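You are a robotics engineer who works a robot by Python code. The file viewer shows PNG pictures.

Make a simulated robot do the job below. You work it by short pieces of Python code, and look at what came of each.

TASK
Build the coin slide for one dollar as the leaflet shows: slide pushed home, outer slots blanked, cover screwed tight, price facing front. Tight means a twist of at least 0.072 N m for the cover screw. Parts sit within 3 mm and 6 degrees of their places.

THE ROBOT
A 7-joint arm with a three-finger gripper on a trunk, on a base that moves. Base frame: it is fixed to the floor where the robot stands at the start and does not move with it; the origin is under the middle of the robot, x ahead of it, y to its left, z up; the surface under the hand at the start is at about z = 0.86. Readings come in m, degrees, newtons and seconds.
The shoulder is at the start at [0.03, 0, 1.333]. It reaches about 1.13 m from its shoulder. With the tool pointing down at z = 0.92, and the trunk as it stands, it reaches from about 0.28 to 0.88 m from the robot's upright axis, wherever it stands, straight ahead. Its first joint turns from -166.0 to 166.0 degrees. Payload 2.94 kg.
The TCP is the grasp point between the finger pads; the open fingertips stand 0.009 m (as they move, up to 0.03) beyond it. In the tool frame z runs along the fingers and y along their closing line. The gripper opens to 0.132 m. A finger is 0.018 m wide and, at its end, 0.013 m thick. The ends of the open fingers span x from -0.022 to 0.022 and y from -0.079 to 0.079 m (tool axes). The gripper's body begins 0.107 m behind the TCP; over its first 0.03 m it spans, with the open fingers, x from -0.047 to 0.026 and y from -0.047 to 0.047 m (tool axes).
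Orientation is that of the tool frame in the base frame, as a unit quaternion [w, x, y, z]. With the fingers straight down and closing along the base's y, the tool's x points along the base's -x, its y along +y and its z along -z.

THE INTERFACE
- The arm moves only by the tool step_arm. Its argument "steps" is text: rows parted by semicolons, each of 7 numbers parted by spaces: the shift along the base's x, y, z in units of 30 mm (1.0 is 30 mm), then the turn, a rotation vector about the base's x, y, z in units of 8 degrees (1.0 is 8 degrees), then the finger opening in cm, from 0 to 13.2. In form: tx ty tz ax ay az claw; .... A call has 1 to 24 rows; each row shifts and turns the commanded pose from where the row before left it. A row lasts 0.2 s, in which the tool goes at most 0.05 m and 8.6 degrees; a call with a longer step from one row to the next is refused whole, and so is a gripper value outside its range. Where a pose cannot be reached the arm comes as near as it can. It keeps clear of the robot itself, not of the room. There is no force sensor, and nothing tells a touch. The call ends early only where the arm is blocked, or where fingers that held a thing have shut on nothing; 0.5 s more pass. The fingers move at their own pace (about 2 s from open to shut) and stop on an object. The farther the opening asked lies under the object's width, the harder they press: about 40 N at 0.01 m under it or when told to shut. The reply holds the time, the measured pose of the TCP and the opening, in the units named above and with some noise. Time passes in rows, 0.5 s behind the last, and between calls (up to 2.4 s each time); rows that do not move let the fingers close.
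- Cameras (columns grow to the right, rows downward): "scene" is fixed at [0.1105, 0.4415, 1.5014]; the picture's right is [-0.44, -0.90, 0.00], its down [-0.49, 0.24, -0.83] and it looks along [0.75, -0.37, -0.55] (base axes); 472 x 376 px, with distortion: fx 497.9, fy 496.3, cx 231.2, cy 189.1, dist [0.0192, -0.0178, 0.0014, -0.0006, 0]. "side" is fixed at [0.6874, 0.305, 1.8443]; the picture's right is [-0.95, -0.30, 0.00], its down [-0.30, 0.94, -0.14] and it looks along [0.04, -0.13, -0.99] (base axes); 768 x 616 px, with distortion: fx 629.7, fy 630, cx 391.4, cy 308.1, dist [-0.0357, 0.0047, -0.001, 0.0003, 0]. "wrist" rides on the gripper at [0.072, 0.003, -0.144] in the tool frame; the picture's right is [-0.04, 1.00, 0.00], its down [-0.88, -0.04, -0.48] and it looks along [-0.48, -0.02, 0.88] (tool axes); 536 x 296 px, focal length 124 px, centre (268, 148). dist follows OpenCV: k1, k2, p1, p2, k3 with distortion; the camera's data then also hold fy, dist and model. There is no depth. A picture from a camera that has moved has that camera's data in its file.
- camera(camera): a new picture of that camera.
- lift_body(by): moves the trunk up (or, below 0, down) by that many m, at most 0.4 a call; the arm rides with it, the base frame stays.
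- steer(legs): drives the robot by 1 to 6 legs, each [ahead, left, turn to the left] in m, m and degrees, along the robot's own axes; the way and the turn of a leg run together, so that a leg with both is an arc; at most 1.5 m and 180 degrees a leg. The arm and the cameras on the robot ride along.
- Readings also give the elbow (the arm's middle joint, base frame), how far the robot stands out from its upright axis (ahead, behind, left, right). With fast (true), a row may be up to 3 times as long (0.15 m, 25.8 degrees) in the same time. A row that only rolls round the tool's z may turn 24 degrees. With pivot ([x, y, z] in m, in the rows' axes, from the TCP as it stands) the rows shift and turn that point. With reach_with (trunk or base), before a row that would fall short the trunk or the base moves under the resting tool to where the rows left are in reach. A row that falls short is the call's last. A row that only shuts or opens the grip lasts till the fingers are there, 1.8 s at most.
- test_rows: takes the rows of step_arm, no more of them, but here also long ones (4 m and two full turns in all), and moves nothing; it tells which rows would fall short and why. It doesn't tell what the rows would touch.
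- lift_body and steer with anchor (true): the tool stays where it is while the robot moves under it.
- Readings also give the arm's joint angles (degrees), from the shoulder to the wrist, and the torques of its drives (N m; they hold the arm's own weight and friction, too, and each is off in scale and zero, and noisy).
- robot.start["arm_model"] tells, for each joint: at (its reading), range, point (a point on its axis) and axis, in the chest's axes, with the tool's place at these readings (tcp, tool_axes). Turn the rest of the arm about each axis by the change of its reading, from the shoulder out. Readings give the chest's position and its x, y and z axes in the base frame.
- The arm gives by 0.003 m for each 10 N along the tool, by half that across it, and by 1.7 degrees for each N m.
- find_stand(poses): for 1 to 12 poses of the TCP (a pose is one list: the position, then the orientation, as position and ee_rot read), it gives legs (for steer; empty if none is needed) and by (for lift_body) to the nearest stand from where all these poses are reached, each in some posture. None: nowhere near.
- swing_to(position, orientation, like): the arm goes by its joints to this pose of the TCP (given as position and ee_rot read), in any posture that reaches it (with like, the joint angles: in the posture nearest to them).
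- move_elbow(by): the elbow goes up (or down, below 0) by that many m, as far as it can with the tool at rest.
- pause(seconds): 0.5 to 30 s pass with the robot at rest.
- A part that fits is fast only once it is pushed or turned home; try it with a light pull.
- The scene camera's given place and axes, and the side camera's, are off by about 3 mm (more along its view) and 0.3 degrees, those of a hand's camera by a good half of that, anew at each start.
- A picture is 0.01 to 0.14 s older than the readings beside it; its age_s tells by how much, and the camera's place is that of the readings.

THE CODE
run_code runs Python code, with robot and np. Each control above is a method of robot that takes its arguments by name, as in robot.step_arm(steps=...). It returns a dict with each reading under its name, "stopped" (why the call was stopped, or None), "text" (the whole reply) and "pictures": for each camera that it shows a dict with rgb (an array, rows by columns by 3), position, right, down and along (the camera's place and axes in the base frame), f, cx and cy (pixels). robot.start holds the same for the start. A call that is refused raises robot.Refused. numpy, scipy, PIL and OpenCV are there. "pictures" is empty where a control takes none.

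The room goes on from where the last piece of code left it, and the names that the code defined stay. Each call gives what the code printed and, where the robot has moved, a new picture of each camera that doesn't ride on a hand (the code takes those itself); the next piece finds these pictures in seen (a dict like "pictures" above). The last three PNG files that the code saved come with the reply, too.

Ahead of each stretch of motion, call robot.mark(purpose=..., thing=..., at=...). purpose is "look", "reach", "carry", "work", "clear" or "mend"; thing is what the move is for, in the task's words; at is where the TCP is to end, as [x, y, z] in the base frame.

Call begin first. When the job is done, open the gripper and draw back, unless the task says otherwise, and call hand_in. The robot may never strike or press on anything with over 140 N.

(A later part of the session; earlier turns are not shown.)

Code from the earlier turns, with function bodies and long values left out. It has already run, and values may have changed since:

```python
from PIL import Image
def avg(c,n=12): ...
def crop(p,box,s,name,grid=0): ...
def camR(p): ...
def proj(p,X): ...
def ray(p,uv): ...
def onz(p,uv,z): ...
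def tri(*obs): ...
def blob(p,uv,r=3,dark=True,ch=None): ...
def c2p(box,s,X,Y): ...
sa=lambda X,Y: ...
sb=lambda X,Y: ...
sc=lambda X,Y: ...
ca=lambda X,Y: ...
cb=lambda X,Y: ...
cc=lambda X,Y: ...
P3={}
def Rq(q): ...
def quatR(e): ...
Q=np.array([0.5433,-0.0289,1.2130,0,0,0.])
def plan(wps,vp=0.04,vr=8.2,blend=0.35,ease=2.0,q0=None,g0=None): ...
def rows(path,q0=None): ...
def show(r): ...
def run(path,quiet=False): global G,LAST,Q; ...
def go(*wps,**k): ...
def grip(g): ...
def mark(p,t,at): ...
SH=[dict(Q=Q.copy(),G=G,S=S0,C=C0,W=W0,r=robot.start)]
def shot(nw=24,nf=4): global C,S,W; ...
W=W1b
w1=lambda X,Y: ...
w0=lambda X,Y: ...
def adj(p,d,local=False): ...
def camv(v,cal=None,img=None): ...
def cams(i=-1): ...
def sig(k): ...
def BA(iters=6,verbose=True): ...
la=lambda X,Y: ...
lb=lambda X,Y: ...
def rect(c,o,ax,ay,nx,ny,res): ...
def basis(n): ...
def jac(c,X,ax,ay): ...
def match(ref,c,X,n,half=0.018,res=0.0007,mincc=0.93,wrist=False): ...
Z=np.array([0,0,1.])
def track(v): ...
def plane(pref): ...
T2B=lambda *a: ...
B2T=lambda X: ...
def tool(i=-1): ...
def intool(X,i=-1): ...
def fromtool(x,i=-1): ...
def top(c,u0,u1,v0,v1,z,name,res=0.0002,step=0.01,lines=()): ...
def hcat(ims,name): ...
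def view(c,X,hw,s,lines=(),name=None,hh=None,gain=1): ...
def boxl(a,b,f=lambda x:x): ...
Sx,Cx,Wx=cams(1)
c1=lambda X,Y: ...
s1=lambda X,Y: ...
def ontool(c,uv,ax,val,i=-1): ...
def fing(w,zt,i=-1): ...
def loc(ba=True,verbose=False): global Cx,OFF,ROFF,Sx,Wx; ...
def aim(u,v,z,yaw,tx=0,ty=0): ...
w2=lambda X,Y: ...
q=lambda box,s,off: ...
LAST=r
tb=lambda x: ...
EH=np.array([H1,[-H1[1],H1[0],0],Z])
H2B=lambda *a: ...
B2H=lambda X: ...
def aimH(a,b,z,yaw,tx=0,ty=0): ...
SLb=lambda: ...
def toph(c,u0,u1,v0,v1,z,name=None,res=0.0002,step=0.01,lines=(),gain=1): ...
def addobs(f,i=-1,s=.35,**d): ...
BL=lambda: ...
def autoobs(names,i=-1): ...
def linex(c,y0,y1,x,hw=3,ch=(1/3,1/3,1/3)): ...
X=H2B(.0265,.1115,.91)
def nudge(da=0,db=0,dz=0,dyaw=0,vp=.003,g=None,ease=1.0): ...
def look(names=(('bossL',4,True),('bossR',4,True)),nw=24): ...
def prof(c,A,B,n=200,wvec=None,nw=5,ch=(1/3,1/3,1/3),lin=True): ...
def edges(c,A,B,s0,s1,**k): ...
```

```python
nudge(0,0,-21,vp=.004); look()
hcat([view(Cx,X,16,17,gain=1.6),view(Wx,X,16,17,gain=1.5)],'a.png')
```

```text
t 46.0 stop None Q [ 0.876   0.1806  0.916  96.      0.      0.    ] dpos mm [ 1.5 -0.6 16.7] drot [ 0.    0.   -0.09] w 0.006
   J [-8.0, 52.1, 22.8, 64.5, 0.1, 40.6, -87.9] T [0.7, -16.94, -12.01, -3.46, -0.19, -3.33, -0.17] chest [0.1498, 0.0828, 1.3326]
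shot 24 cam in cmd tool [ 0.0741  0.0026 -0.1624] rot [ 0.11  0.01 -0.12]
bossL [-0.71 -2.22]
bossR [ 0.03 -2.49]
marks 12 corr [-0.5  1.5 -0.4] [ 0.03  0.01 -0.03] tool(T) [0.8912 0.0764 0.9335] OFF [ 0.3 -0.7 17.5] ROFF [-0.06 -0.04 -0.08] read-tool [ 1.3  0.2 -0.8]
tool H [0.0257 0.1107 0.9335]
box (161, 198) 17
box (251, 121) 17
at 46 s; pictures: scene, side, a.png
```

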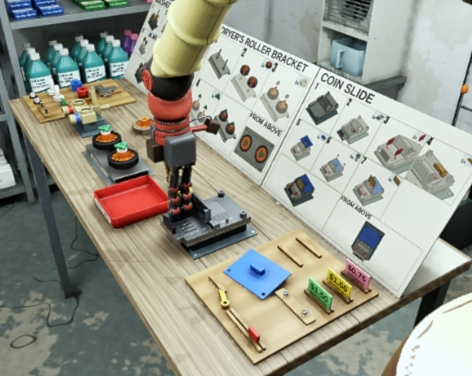

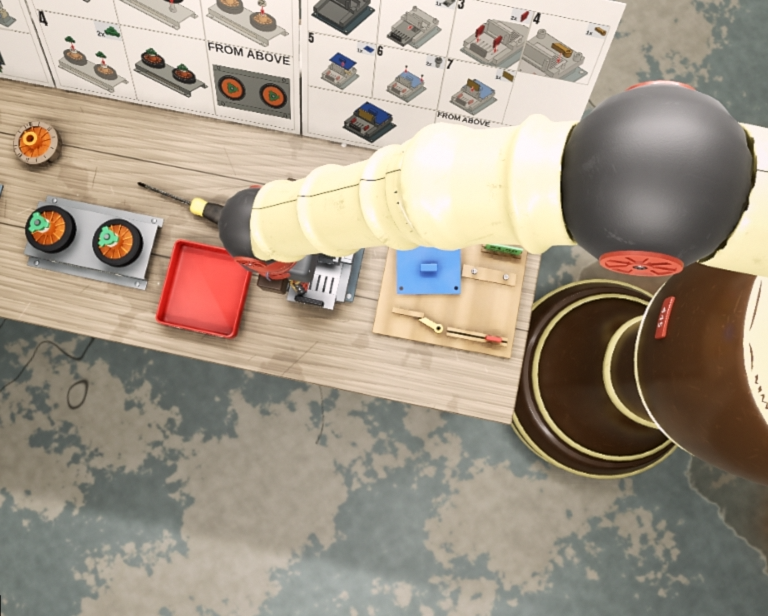

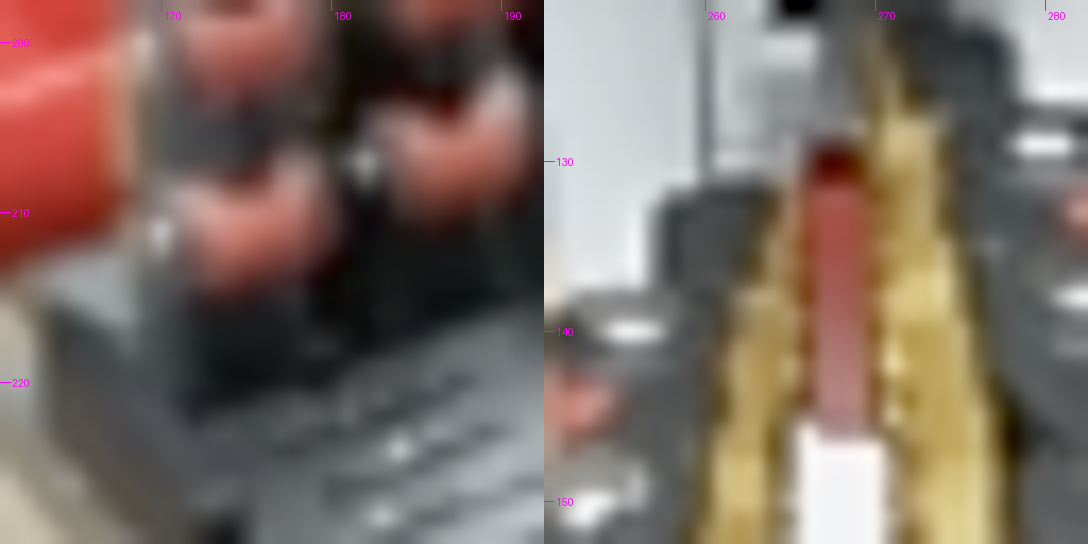

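```python
mark('clear','blank',H2B(.0257,.111,.975))
t=Q.copy(); t[2]=.9335
p1=plan([(t,0)],vp=.008,ease=1)+[(t,2.0)]
OFF=np.array([-.0005,-.0005,.001])
t2=t.copy(); t2[2]=.978
run(p1)
b=B2T(P3['blank2']); mark('reach','blank',T2B(b[0],b[1],.9085))
go((t2,None,.015),(aim(.80,.095,.978,70),None),(aim(b[0],b[1],.955,7.0),None),(aim(b[0],b[1],.9085,7.0),None,.014),blend=.45)
look([('pawlH',3,True),('covH2',3,True)]); print(intool(P3['blank2']))
hcat([view(Cx,X,22,12,gain=1.3),view(Sx,X,22,12),view(Wx,P3['blank2'],22,12,gain=1.3)],'a.png')
hcat([toph(c,-.055,.055,.0,.17,.905,res=.0002) for c in (Sx,Cx)],'b.png')
```

```text
t 47.7 stop None Q [ 0.876   0.1806  0.9335 96.      0.      0.    ] dpos mm [-0.1 -0.5  2. ] drot [-0.01  0.16  0.  ] w 0.02
   J [-7.9, 50.6, 23.3, 65.9, 0.1, 40.0, -87.9] T [0.42, -33.78, -22.92, -7.55, -0.02, -0.65, -0.25] chest [0.1568, 0.0834, 1.3325]
t 51.9 stop None Q [0.5651 0.1764 0.9075 7.     0.     0.    ] dpos mm [-0.7 -0.2 -0.2] drot [ 0.01 -0.11 -0.12] w 0.02
   J [-13.7, 22.5, 45.7, 106.0, 0.3, 5.5, 6.8] T [0.43, -22.49, -17.18, -1.5, 0.14, -0.36, -0.19] chest [0.155, 0.0832, 1.3327]
shot 25 cam in cmd tool [ 0.074   0.0042 -0.1444] rot [-0.07 -0.08 -0.28]
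pawlH [ 0.04 -0.99]
covH2 [-0.07 -0.74]
marks 3 corr [ 1.1 -0.1  0. ] [ 0.08 -0.09  0.  ] tool(T) [0.5809 0.1098 0.9075] OFF [-1.   0.4 -0. ] ROFF [-0.05  0.04 -0.21] read-tool [ 0.3 -0.6 -0.2]
tool H [-0.2851  0.1403  0.9075]
[-0.0003 -0.0008  0.017 ]
box (155, 192) 12
box (274, 255) 12
box (245, 117) 12
at 52 s; pictures: scene, side, a.png, b.png
```

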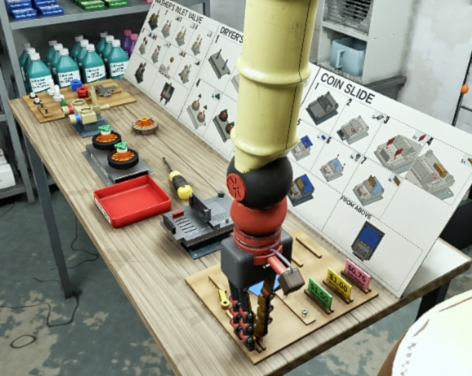

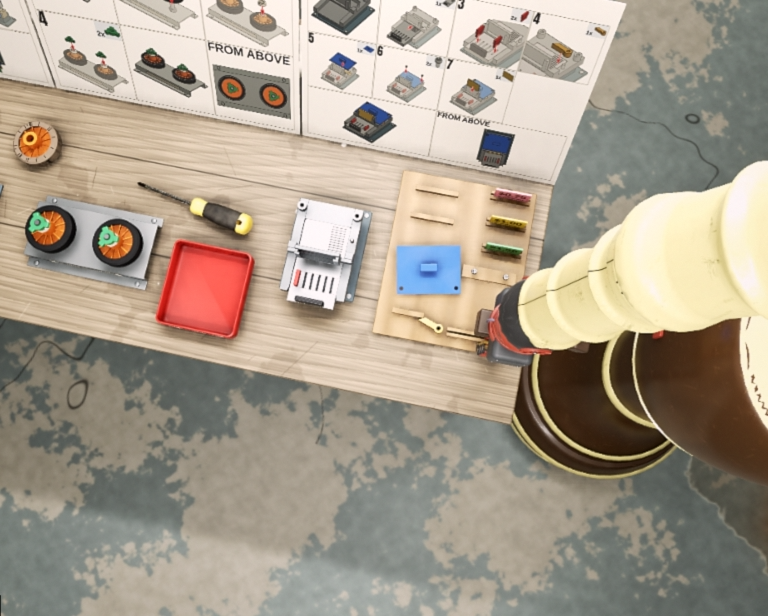

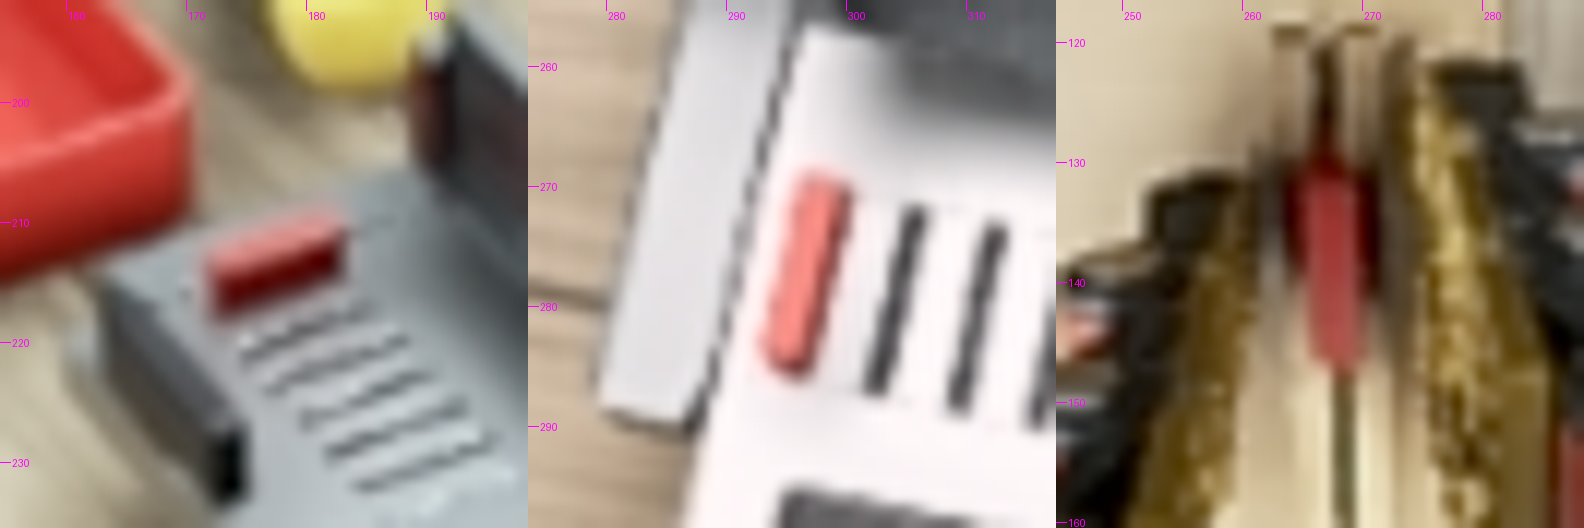

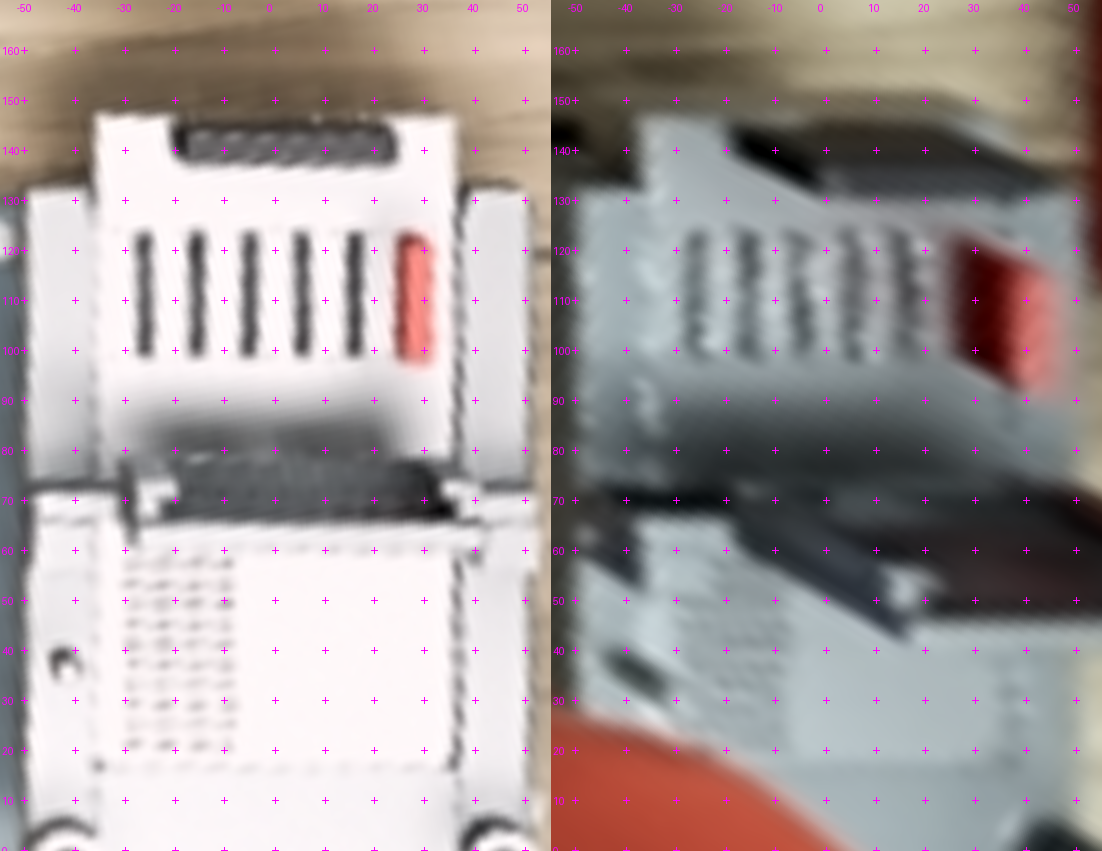

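```python
t=Q.copy(); t[:3]+=T2B(.0002,-.0005,.0015); run([(t,0),(t,0),(t,0)]); print(LAST['gripper_width'])
assert .004<LAST['gripper_width']<.008
up=Q.copy(); up[2]+=.035
OFF=np.array([.0003,0,.0005]); mark('carry','blank',H2B(-.0264,.111,.935))
go((up,None,.014),(aim(.66,.10,.98,35),None),(aimH(-.0266,.111,.98,96.15),None),(aimH(-.0266,.111,.9505,96.15),None,.014),blend=.45); look()
X=H2B(-.0262,.1115,.91); SLOT=boxl([-.0275,.099,.905],[-.0249,.124,.905],H2B)[:1]
hcat([view(Cx,X,16,17,gain=1.6),view(Wx,X,16,17,gain=1.5),view(Wx,X,16,17,SLOT+BL(),gain=1.3)],'a.png')
def held(i=-1,z=.0175):
    i%=len(SH); f=lambda x:fromtool(x,i); c=camv(i)
    print('held',i,edges(c,f([.004,0,z]),f([.0145,0,z]),4,14.5,lin=False),edges(c,f([-.008,0,z]),f([-.016,0,z]),-8,-16,lin=False))
held(19); held(); held(-1,.0185)
hcat([view(camv(i),fromtool([.0,0,.025],i),12,22,gain=1.8,hh=16) for i in(14,18,len(SH)-1)],'b.png')
print(B2H(fromtool([0,-.0002,.0425])))
print(edges(Wx,H2B(-.011,.102,.9053),H2B(.021,.102,.9053),-11,21,wvec=EH[1]*.002,lin=False),edges(camv(19),H2B(-.031,.102,.9053),H2B(.0,.102,.9053),-31,0,wvec=EH[1]*.002,lin=False))
```

```text
t 52.7 stop None Q [0.5654 0.1759 0.909  7.     0.     0.    ] dpos mm [ 0.  -1.  -0.6] drot [ 0.    0.   -0.23] w 0.0063
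   J [-13.6, 22.2, 45.5, 106.2, -0.1, 5.8, 7.0] T [-0.43, -22.8, -17.31, -1.71, -0.01, -0.16, -0.15] chest [0.155, 0.0831, 1.3327]
0.0063
t 56.6 stop None Q [ 0.8239  0.1747  0.95   96.15    0.      0.    ] dpos mm [ 0.8  0.6 -0.8] drot [-0.14 -0.33 -0.47] w 0.0063
   J [-8.3, 42.5, 26.5, 76.4, -0.3, 34.0, -87.2] T [-0.49, -34.13, -22.91, -7.06, 0.14, -0.34, -0.2] chest [0.1585, 0.0834, 1.3325]
shot 26 cam in cmd tool [ 0.072   0.0036 -0.1444] rot [-0.17 -0.21 -0.3 ]
bossL [-0.17 -0.98]
bossR [-0.28 -1.2 ]
marks 13 corr [-0.3  0.7  0.5] [ 0.1  -0.   -0.04] tool(T) [0.8387 0.0773 0.9501] OFF [ 0.1 -0.1  0.1] ROFF [-0.28 -0.27 -0.26] read-tool [ 0.7  0.7 -0.9]
tool H [-0.0268  0.111   0.9501]
box (173, 212) 17
box (251, 117) 17
box (251, 117) 17
held 19 [11.18] [-12.18]
held 26 [12.49] [-10.84]
held 26 [12.12] [-11.34]
box (256, 120) 22
box (256, 120) 22
box (256, 120) 22
[-0.0264  0.1107  0.9076]
[-7.12 -3.85  4.18  7.06 13.85 17.51] [-27.49 -24.63 -16.96 -13.9   -6.69  -3.6 ]
at 57 s; pictures: scene, side, a.png, b.png
```

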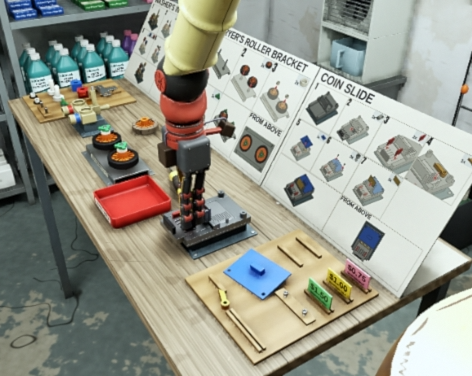

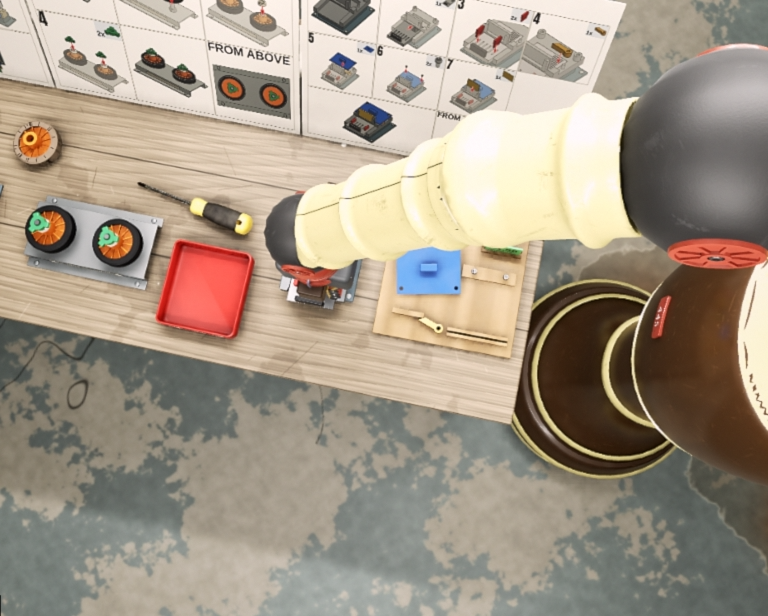

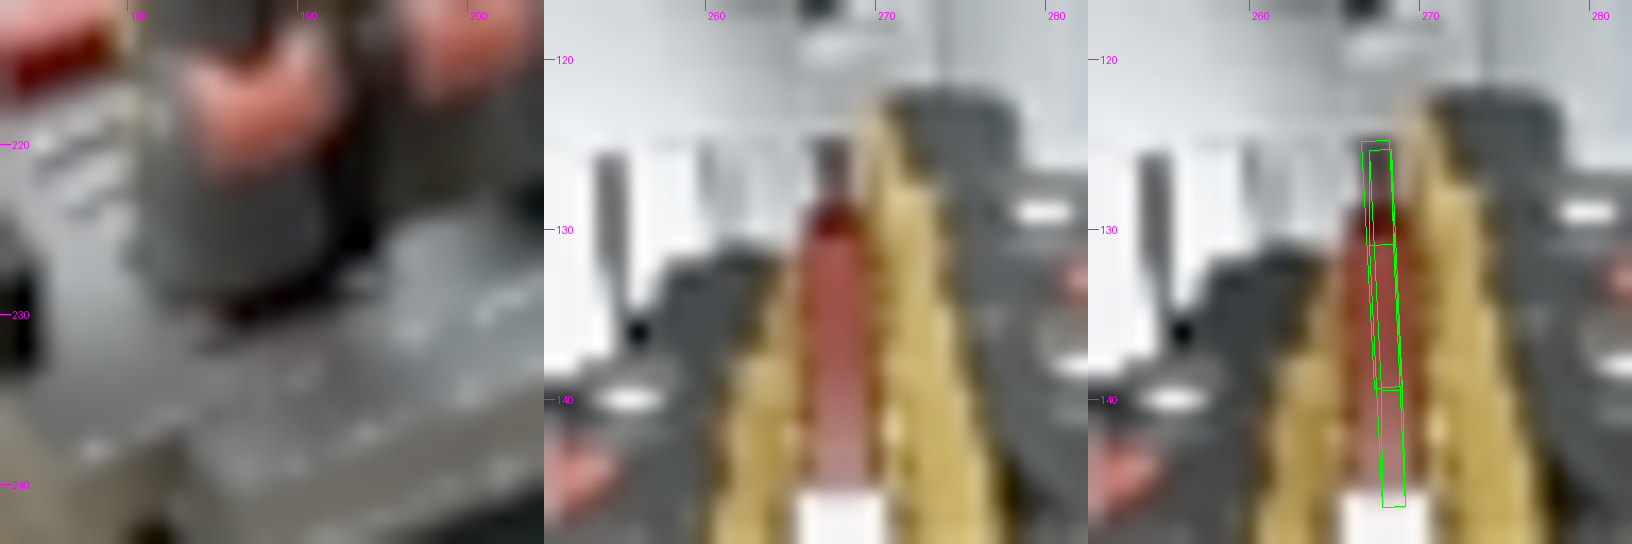

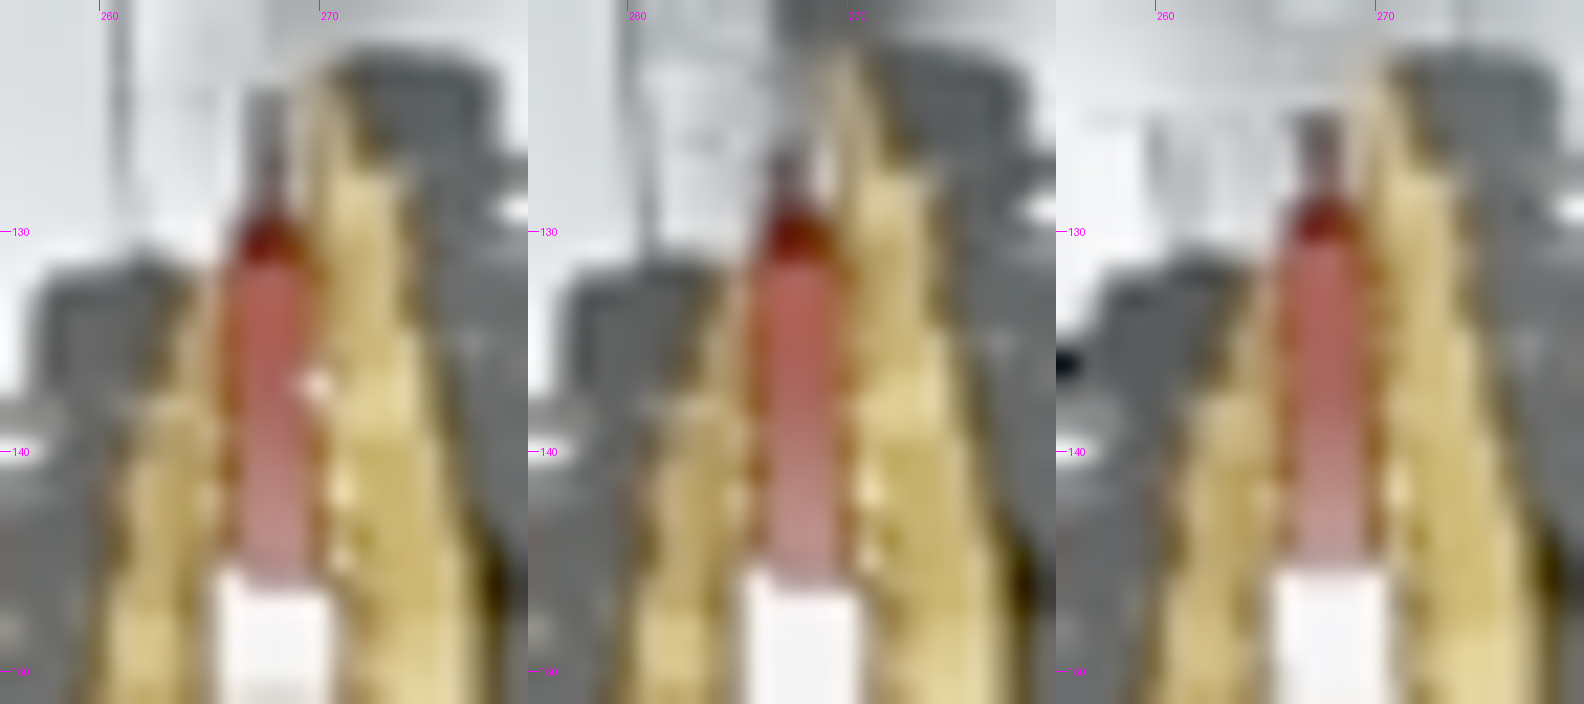

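```python
nudge(0,.8,-2.6,.2,vp=.0015); look(); e=B2H(fromtool([.0003,-.0002,.0425])); print(e)
if abs(e[0]+.0264)<.0003 and abs(e[1]-.1112)<.00035:
    mark('work','blank',H2B(-.0267,.1115,.9345))
    nudge(0,0,-5,vp=.0015); look(); print(B2H(fromtool([.0003,-.0002,.0425])))
hcat([view(Cx,X,16,17,gain=1.6),view(Wx,X,16,17,gain=1.5),view(Wx,X,16,17,SLOT+BL(),gain=1.3)],'a.png')
```

```text
t 57.4 stop None Q [ 0.8238  0.1755  0.9474 96.35    0.      0.    ] dpos mm [0.2 0.6 0.1] drot [-0.02  0.32 -0.51] w 0.0063
   J [-8.2, 43.0, 26.4, 76.0, 0.1, 34.6, -87.7] T [-0.7, -34.17, -22.95, -6.95, 0.06, -0.32, -0.17] chest [0.1584, 0.0834, 1.3325]
shot 27 cam in cmd tool [ 0.0711  0.0034 -0.1437] rot [ 0.01  0.26 -0.54]
bossL [0.56 1.47]
bossR [-0.12  1.51]
marks 11 corr [ 0.1 -1.1  1. ] [ 0.04  0.03 -0.01] tool(T) [0.8382 0.0776 0.9475] OFF [-0.4 -0.6  0.1] ROFF [-0.15  0.24 -0.48] read-tool [ 0.5  1.2 -0. ]
tool H [-0.0273  0.1113  0.9475]
[-0.0273  0.1109  0.905 ]
box (173, 212) 17
box (251, 117) 17
box (251, 117) 17
at 57 s; pictures: scene, side, a.png
```

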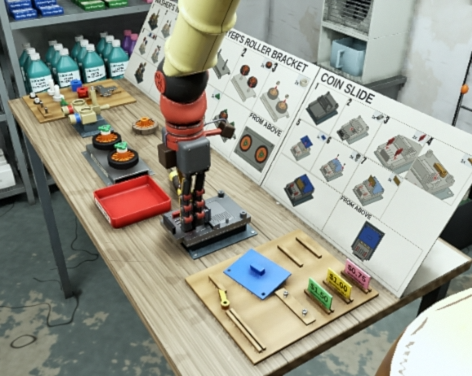

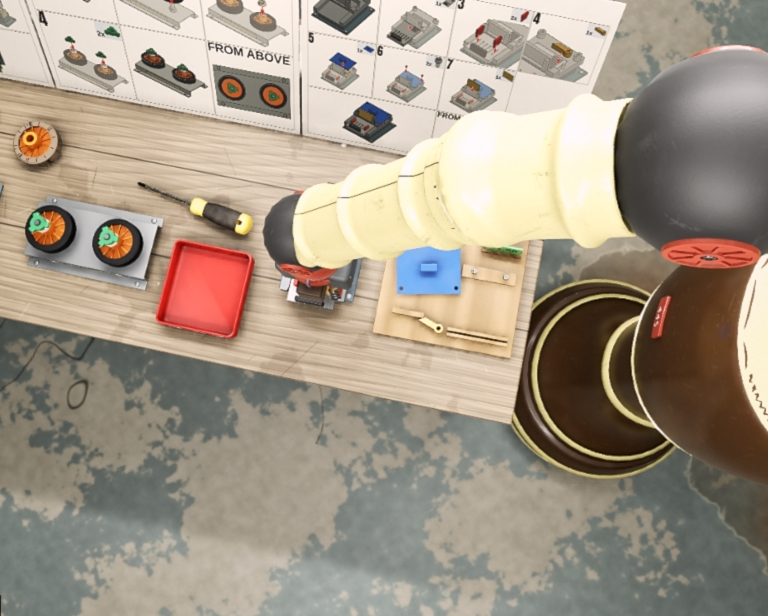

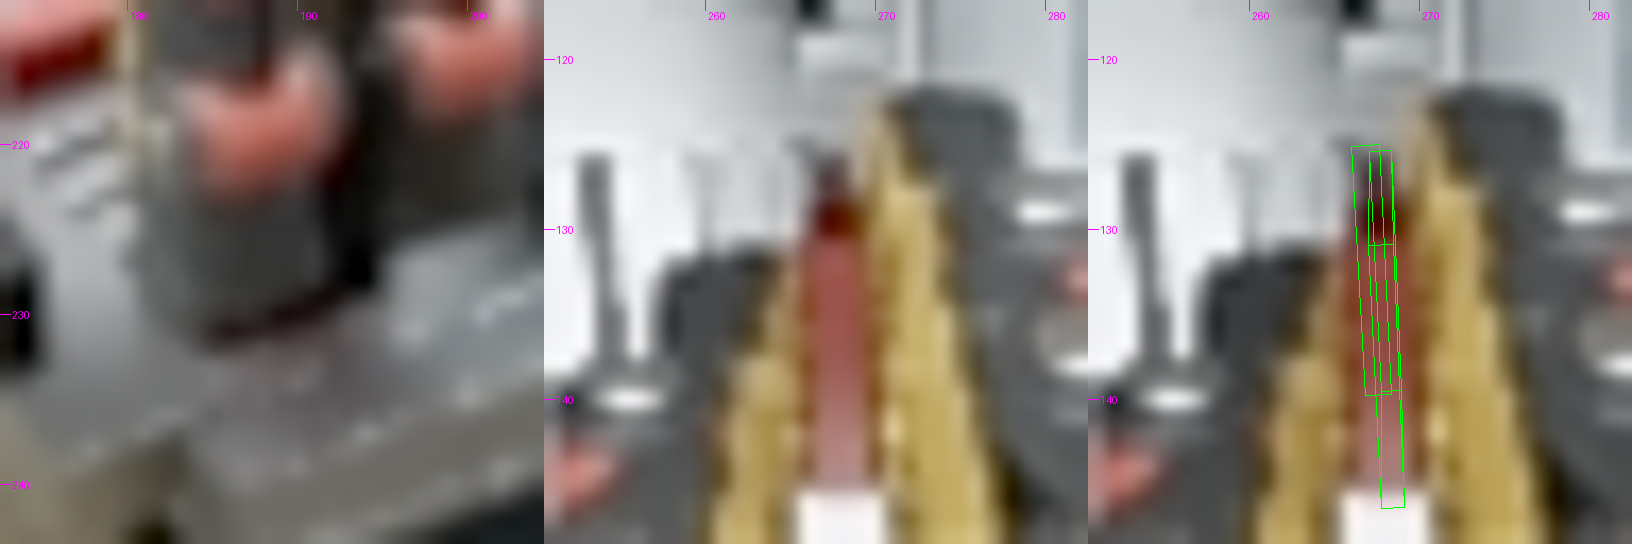

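```python
nudge(.75,.3,-.2,0,vp=.0015); look(); e=B2H(fromtool([.0003,-.0002,.0425])); print(e)
if abs(e[0]+.0264)<.00035 and abs(e[1]-.1112)<.0004:
    mark('work','blank',H2B(-.0267,.1115,.9345))
    nudge(0,0,-4,vp=.0015); look(); print(B2H(fromtool([.0003,-.0002,.0425])))
hcat([view(Cx,X,16,17,gain=1.6),view(Wx,X,16,17,gain=1.5),view(Wx,X,16,17,SLOT+BL(),gain=1.3)],'a.png')
```

```text
t 58.0 stop None Q [ 0.8245  0.1758  0.9472 96.35    0.      0.    ] dpos mm [1.7 1.2 0.1] drot [-0.02  0.32 -0.51] w 0.0063
   J [-8.2, 43.2, 26.3, 75.8, 0.1, 34.7, -87.7] T [-0.44, -33.58, -23.26, -7.48, -0.02, -0.14, -0.15] chest [0.1583, 0.0833, 1.3325]
shot 28 cam in cmd tool [ 0.0726  0.0023 -0.1446] rot [ 0.06  0.39 -0.41]
bossL [-0.59  0.11]
bossR [-0.62  0.1 ]
marks 11 corr [-0.7 -0.1  0.2] [ 0.01 -0.07 -0.12] tool(T) [0.8393 0.0775 0.9474] OFF [-0.  -0.9  0.2] ROFF [-0.13  0.27 -0.46] read-tool [ 1.7  2.1 -0.1]
tool H [-0.0263  0.1112  0.9474]
[-0.0263  0.1109  0.9049]
t 59.0 stop None Q [ 0.8245  0.1758  0.9432 96.35    0.      0.    ] dpos mm [1.6 0.5 0. ] drot [-0.02  0.32 -0.51] w 0.0063
   J [-8.3, 43.6, 26.4, 75.5, 0.0, 34.5, -87.5] T [-0.85, -34.03, -22.88, -6.93, 0.11, -0.3, -0.18] chest [0.1585, 0.0832, 1.3325]
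shot 29 cam in cmd tool [ 0.0716  0.0024 -0.1457] rot [ 0.06  0.27 -0.48]
bossL [-0.57  0.33]
bossR [-0.3  0.2]
marks 12 corr [-0.2 -0.2 -0.7] [-0.05  0.03 -0.05] tool(T) [0.8397 0.0782 0.9436] OFF [ 0.3 -0.2  0.4] ROFF [-0.19  0.25 -0.45] read-tool [ 1.2  0.6 -0.4]
tool H [-0.0258  0.1119  0.9436]
[-0.0258  0.1115  0.9011]
box (173, 212) 17
box (252, 118) 17
box (252, 118) 17
at 59 s; pictures: scene, side, a.png
```

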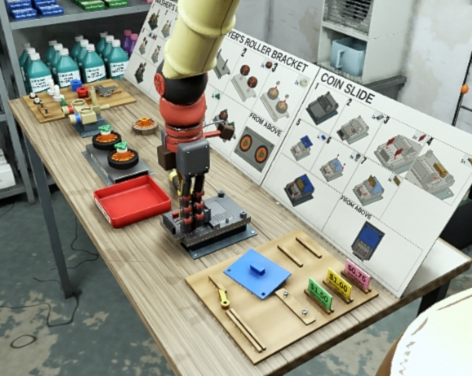

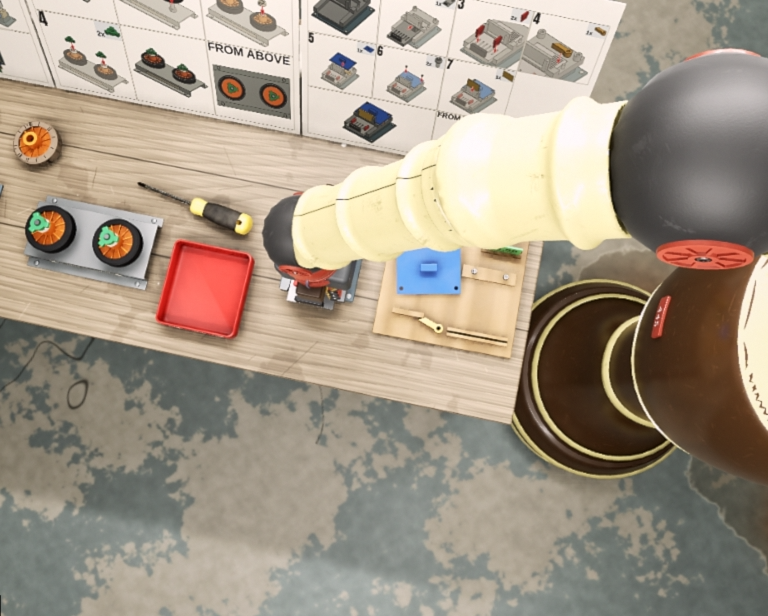

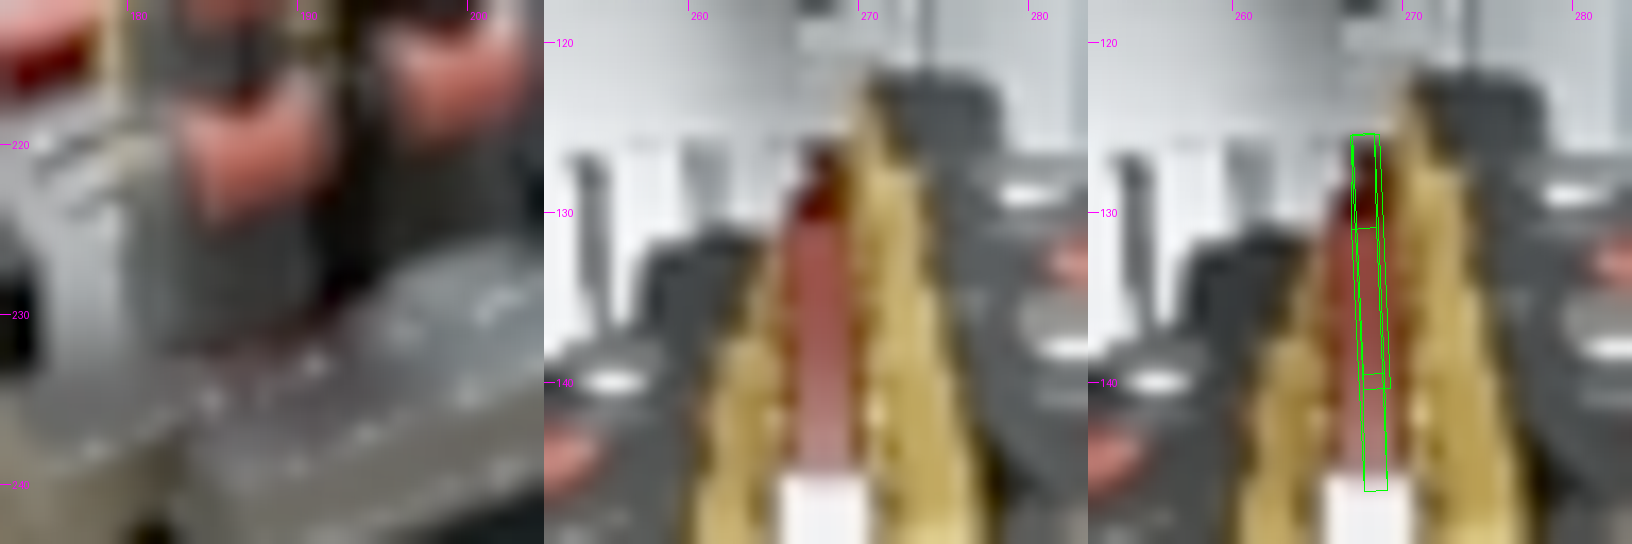

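```python
nudge(-.3,-.2,-16.2,0,vp=.004); look(); print(B2H(fromtool([.0003,-.0002,.0425])))
_,Lc,Ln,_=plane('L'); Ln=Ln*np.sign(Ln[2]); Lx=np.cross(Z,Ln); Lx/=np.linalg.norm(Lx); Ly=np.cross(Lx,Ln); print(Lx,Ly)
def onL(c,uv): v=ray(c,uv); return c['position']+v*((Lc-c['position'])@Ln)/(v@Ln)
def leaf(uv,w,h,res,cs):
    X=onL(camv('S'),uv); return [Image.fromarray(np.clip(rect(c,X,Lx,Ly,int(w/res),int(h/res),res)[0],0,255).astype(np.uint8)) for c in cs]
hcat(leaf((560,52),.125,.12,.00015,[camv('S'),cams(25)[1]]),'a.png')
hcat(leaf((341,70),.09,.09,.00012,[camv('S'),cams(25)[1]]),'b.png')
hcat(leaf((497,147),.08,.11,.00012,[camv('S'),camv(3)]),'c.png')
```

```text
t 60.4 stop None Q [ 0.8243  0.1756  0.927  96.35    0.      0.    ] dpos mm [1.6 0.1 7.4] drot [ 0.07  0.25 -0.03] w 0.0063
   J [-8.2, 45.0, 26.3, 74.4, 0.2, 34.3, -88.2] T [0.19, -22.97, -16.67, -5.14, -0.06, -1.69, -0.12] chest [0.1529, 0.0812, 1.3324]
shot 30 cam in cmd tool [ 0.0713  0.0014 -0.1522] rot [ 0.06  0.16 -0.15]
bossL [-0.46  1.23]
bossR [-1.14  1.33]
marks 8 corr [-0.7 -0.8  0.7] [-0.01  0.08  0.1 ] tool(T) [0.8395 0.0779 0.9354] OFF [ 0.4 -0.3  8.4] ROFF [-0.14  0.18  0.02] read-tool [ 1.3  0.4 -1. ]
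tool H [-0.0261  0.1116  0.9354]
[-0.0261  0.1112  0.8929]
[-0.9946 -0.1041  0.    ] [-0.052   0.4974 -0.866 ]
at 60 s; pictures: scene, side, a.png, b.png, c.png
```

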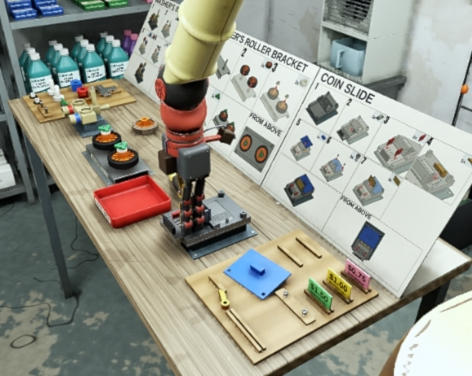

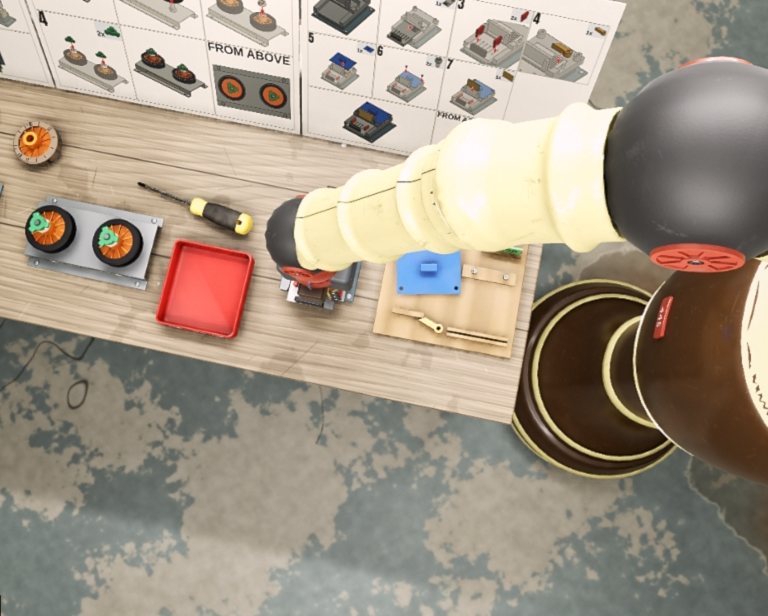

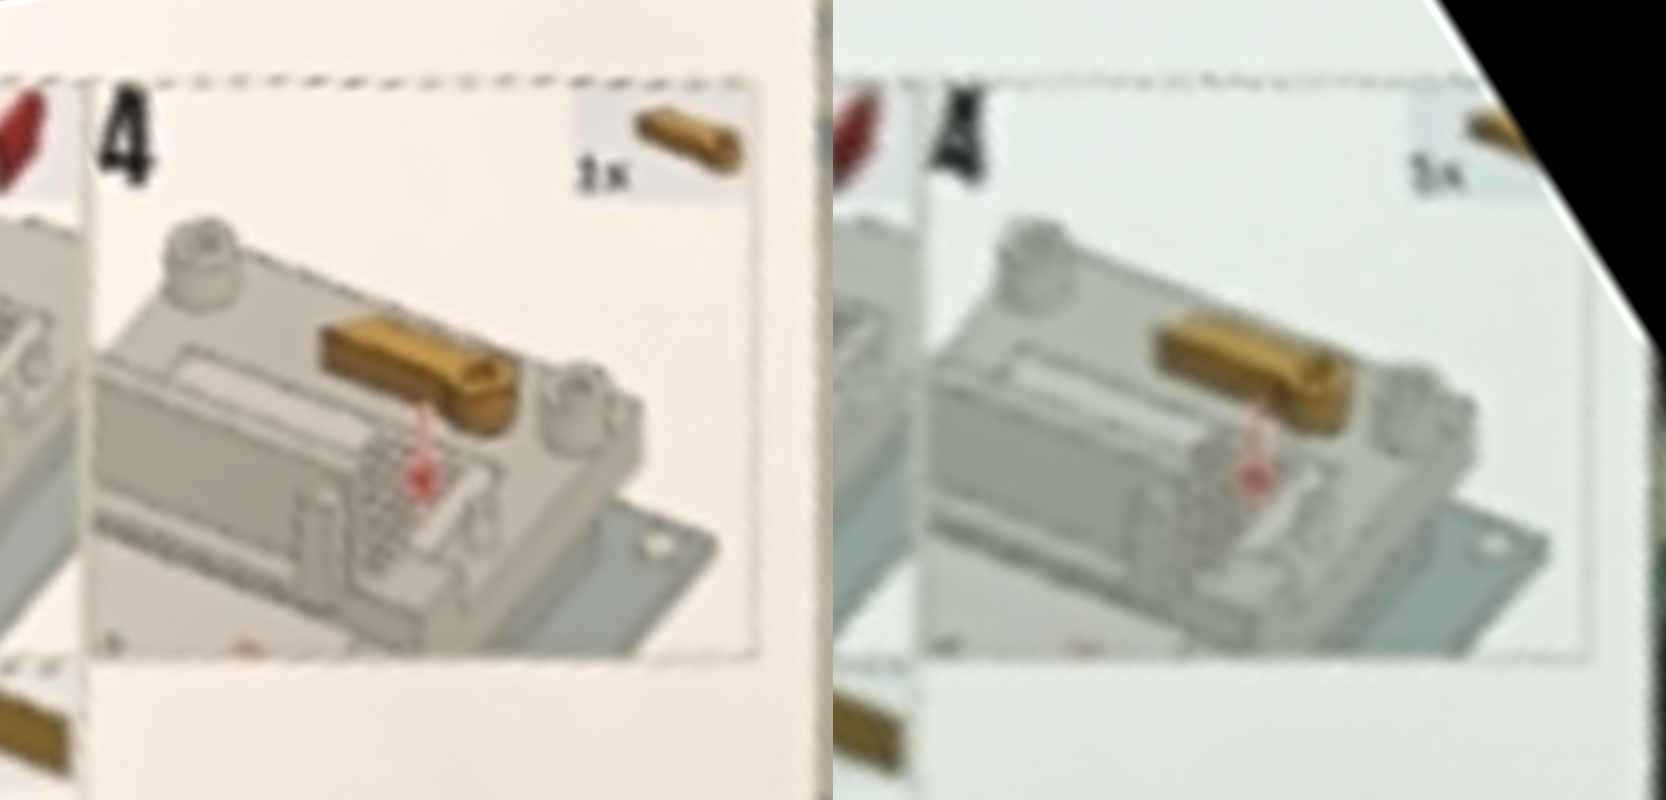

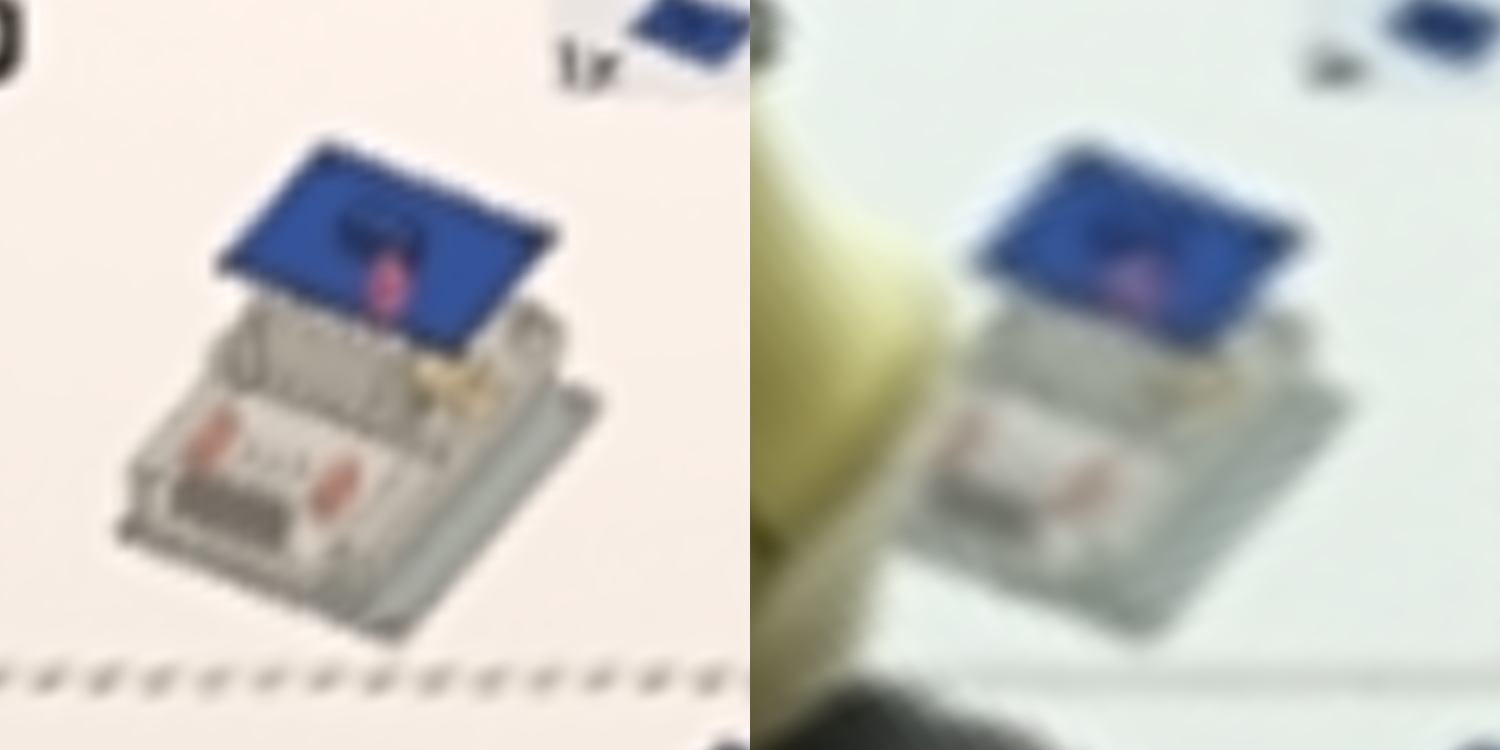

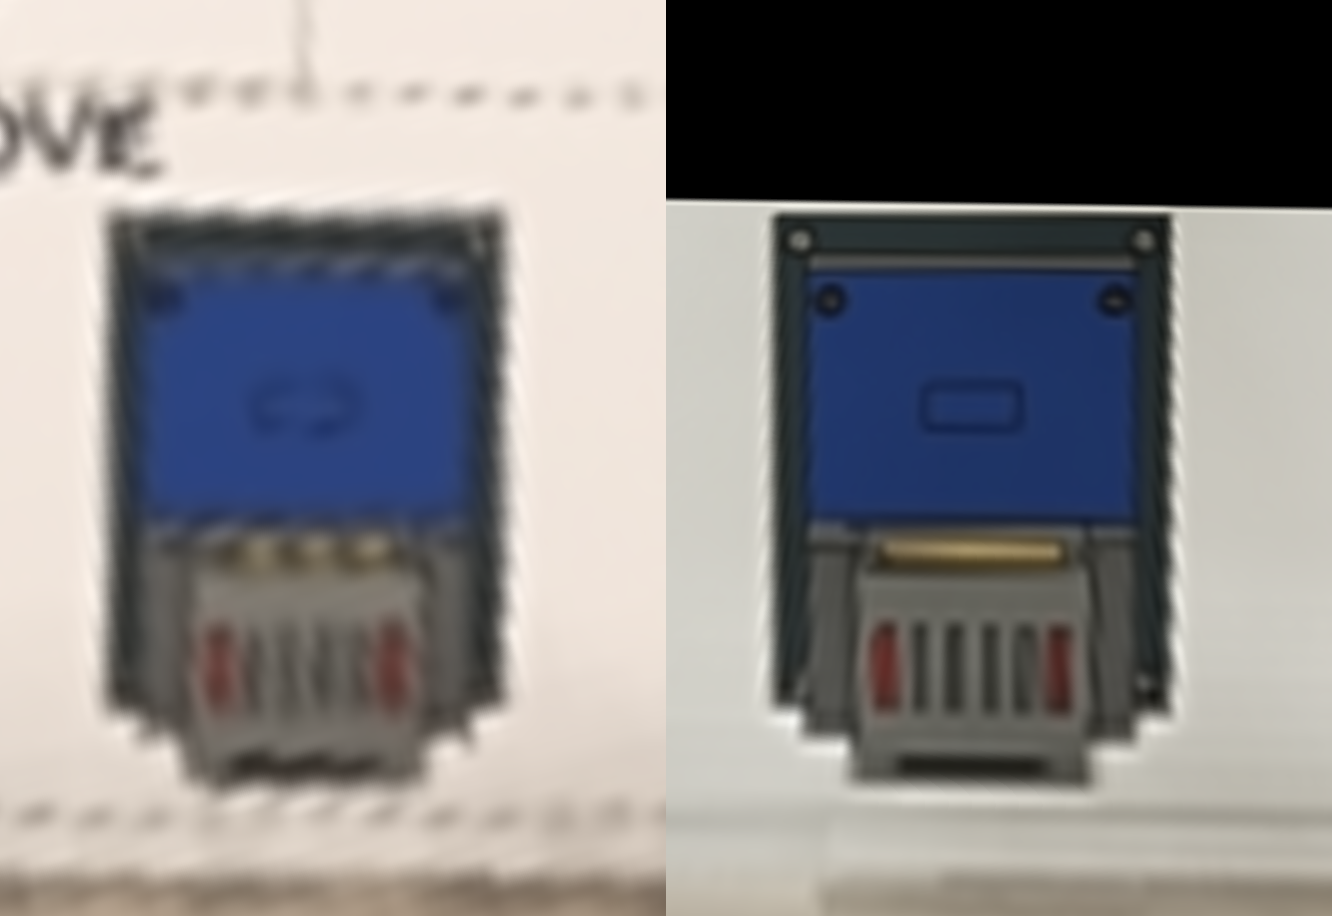

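```python
Xp=T2B(.69,.10,.875)
hcat([view(camv('S'),Xp,30,9),view(cams(30)[1],Xp,30,9),view(camv(13),Xp,30,9)],'a.png')
ims=[]
for z in(.870,.873,.876):
    ims.append(hcat([top(c,.645,.755,.08,.125,z,None,.00027) for c in (cams(30)[0],cams(30)[1],camv(13),camv(30))],'/tmp/x.jpg'))
o=Image.new('RGB',(ims[0].width,ims[0].height*3))
for i,m in enumerate(ims): o.paste(m,(0,i*m.height))
o.save('b.png')
crop(W,(190,20,420,170),7,'c.png',10)
```

```text
box (394, 290) 9
box (191, 263) 9
box (234, 137) 9
at 60 s; pictures: a.png, b.png, c.png
```

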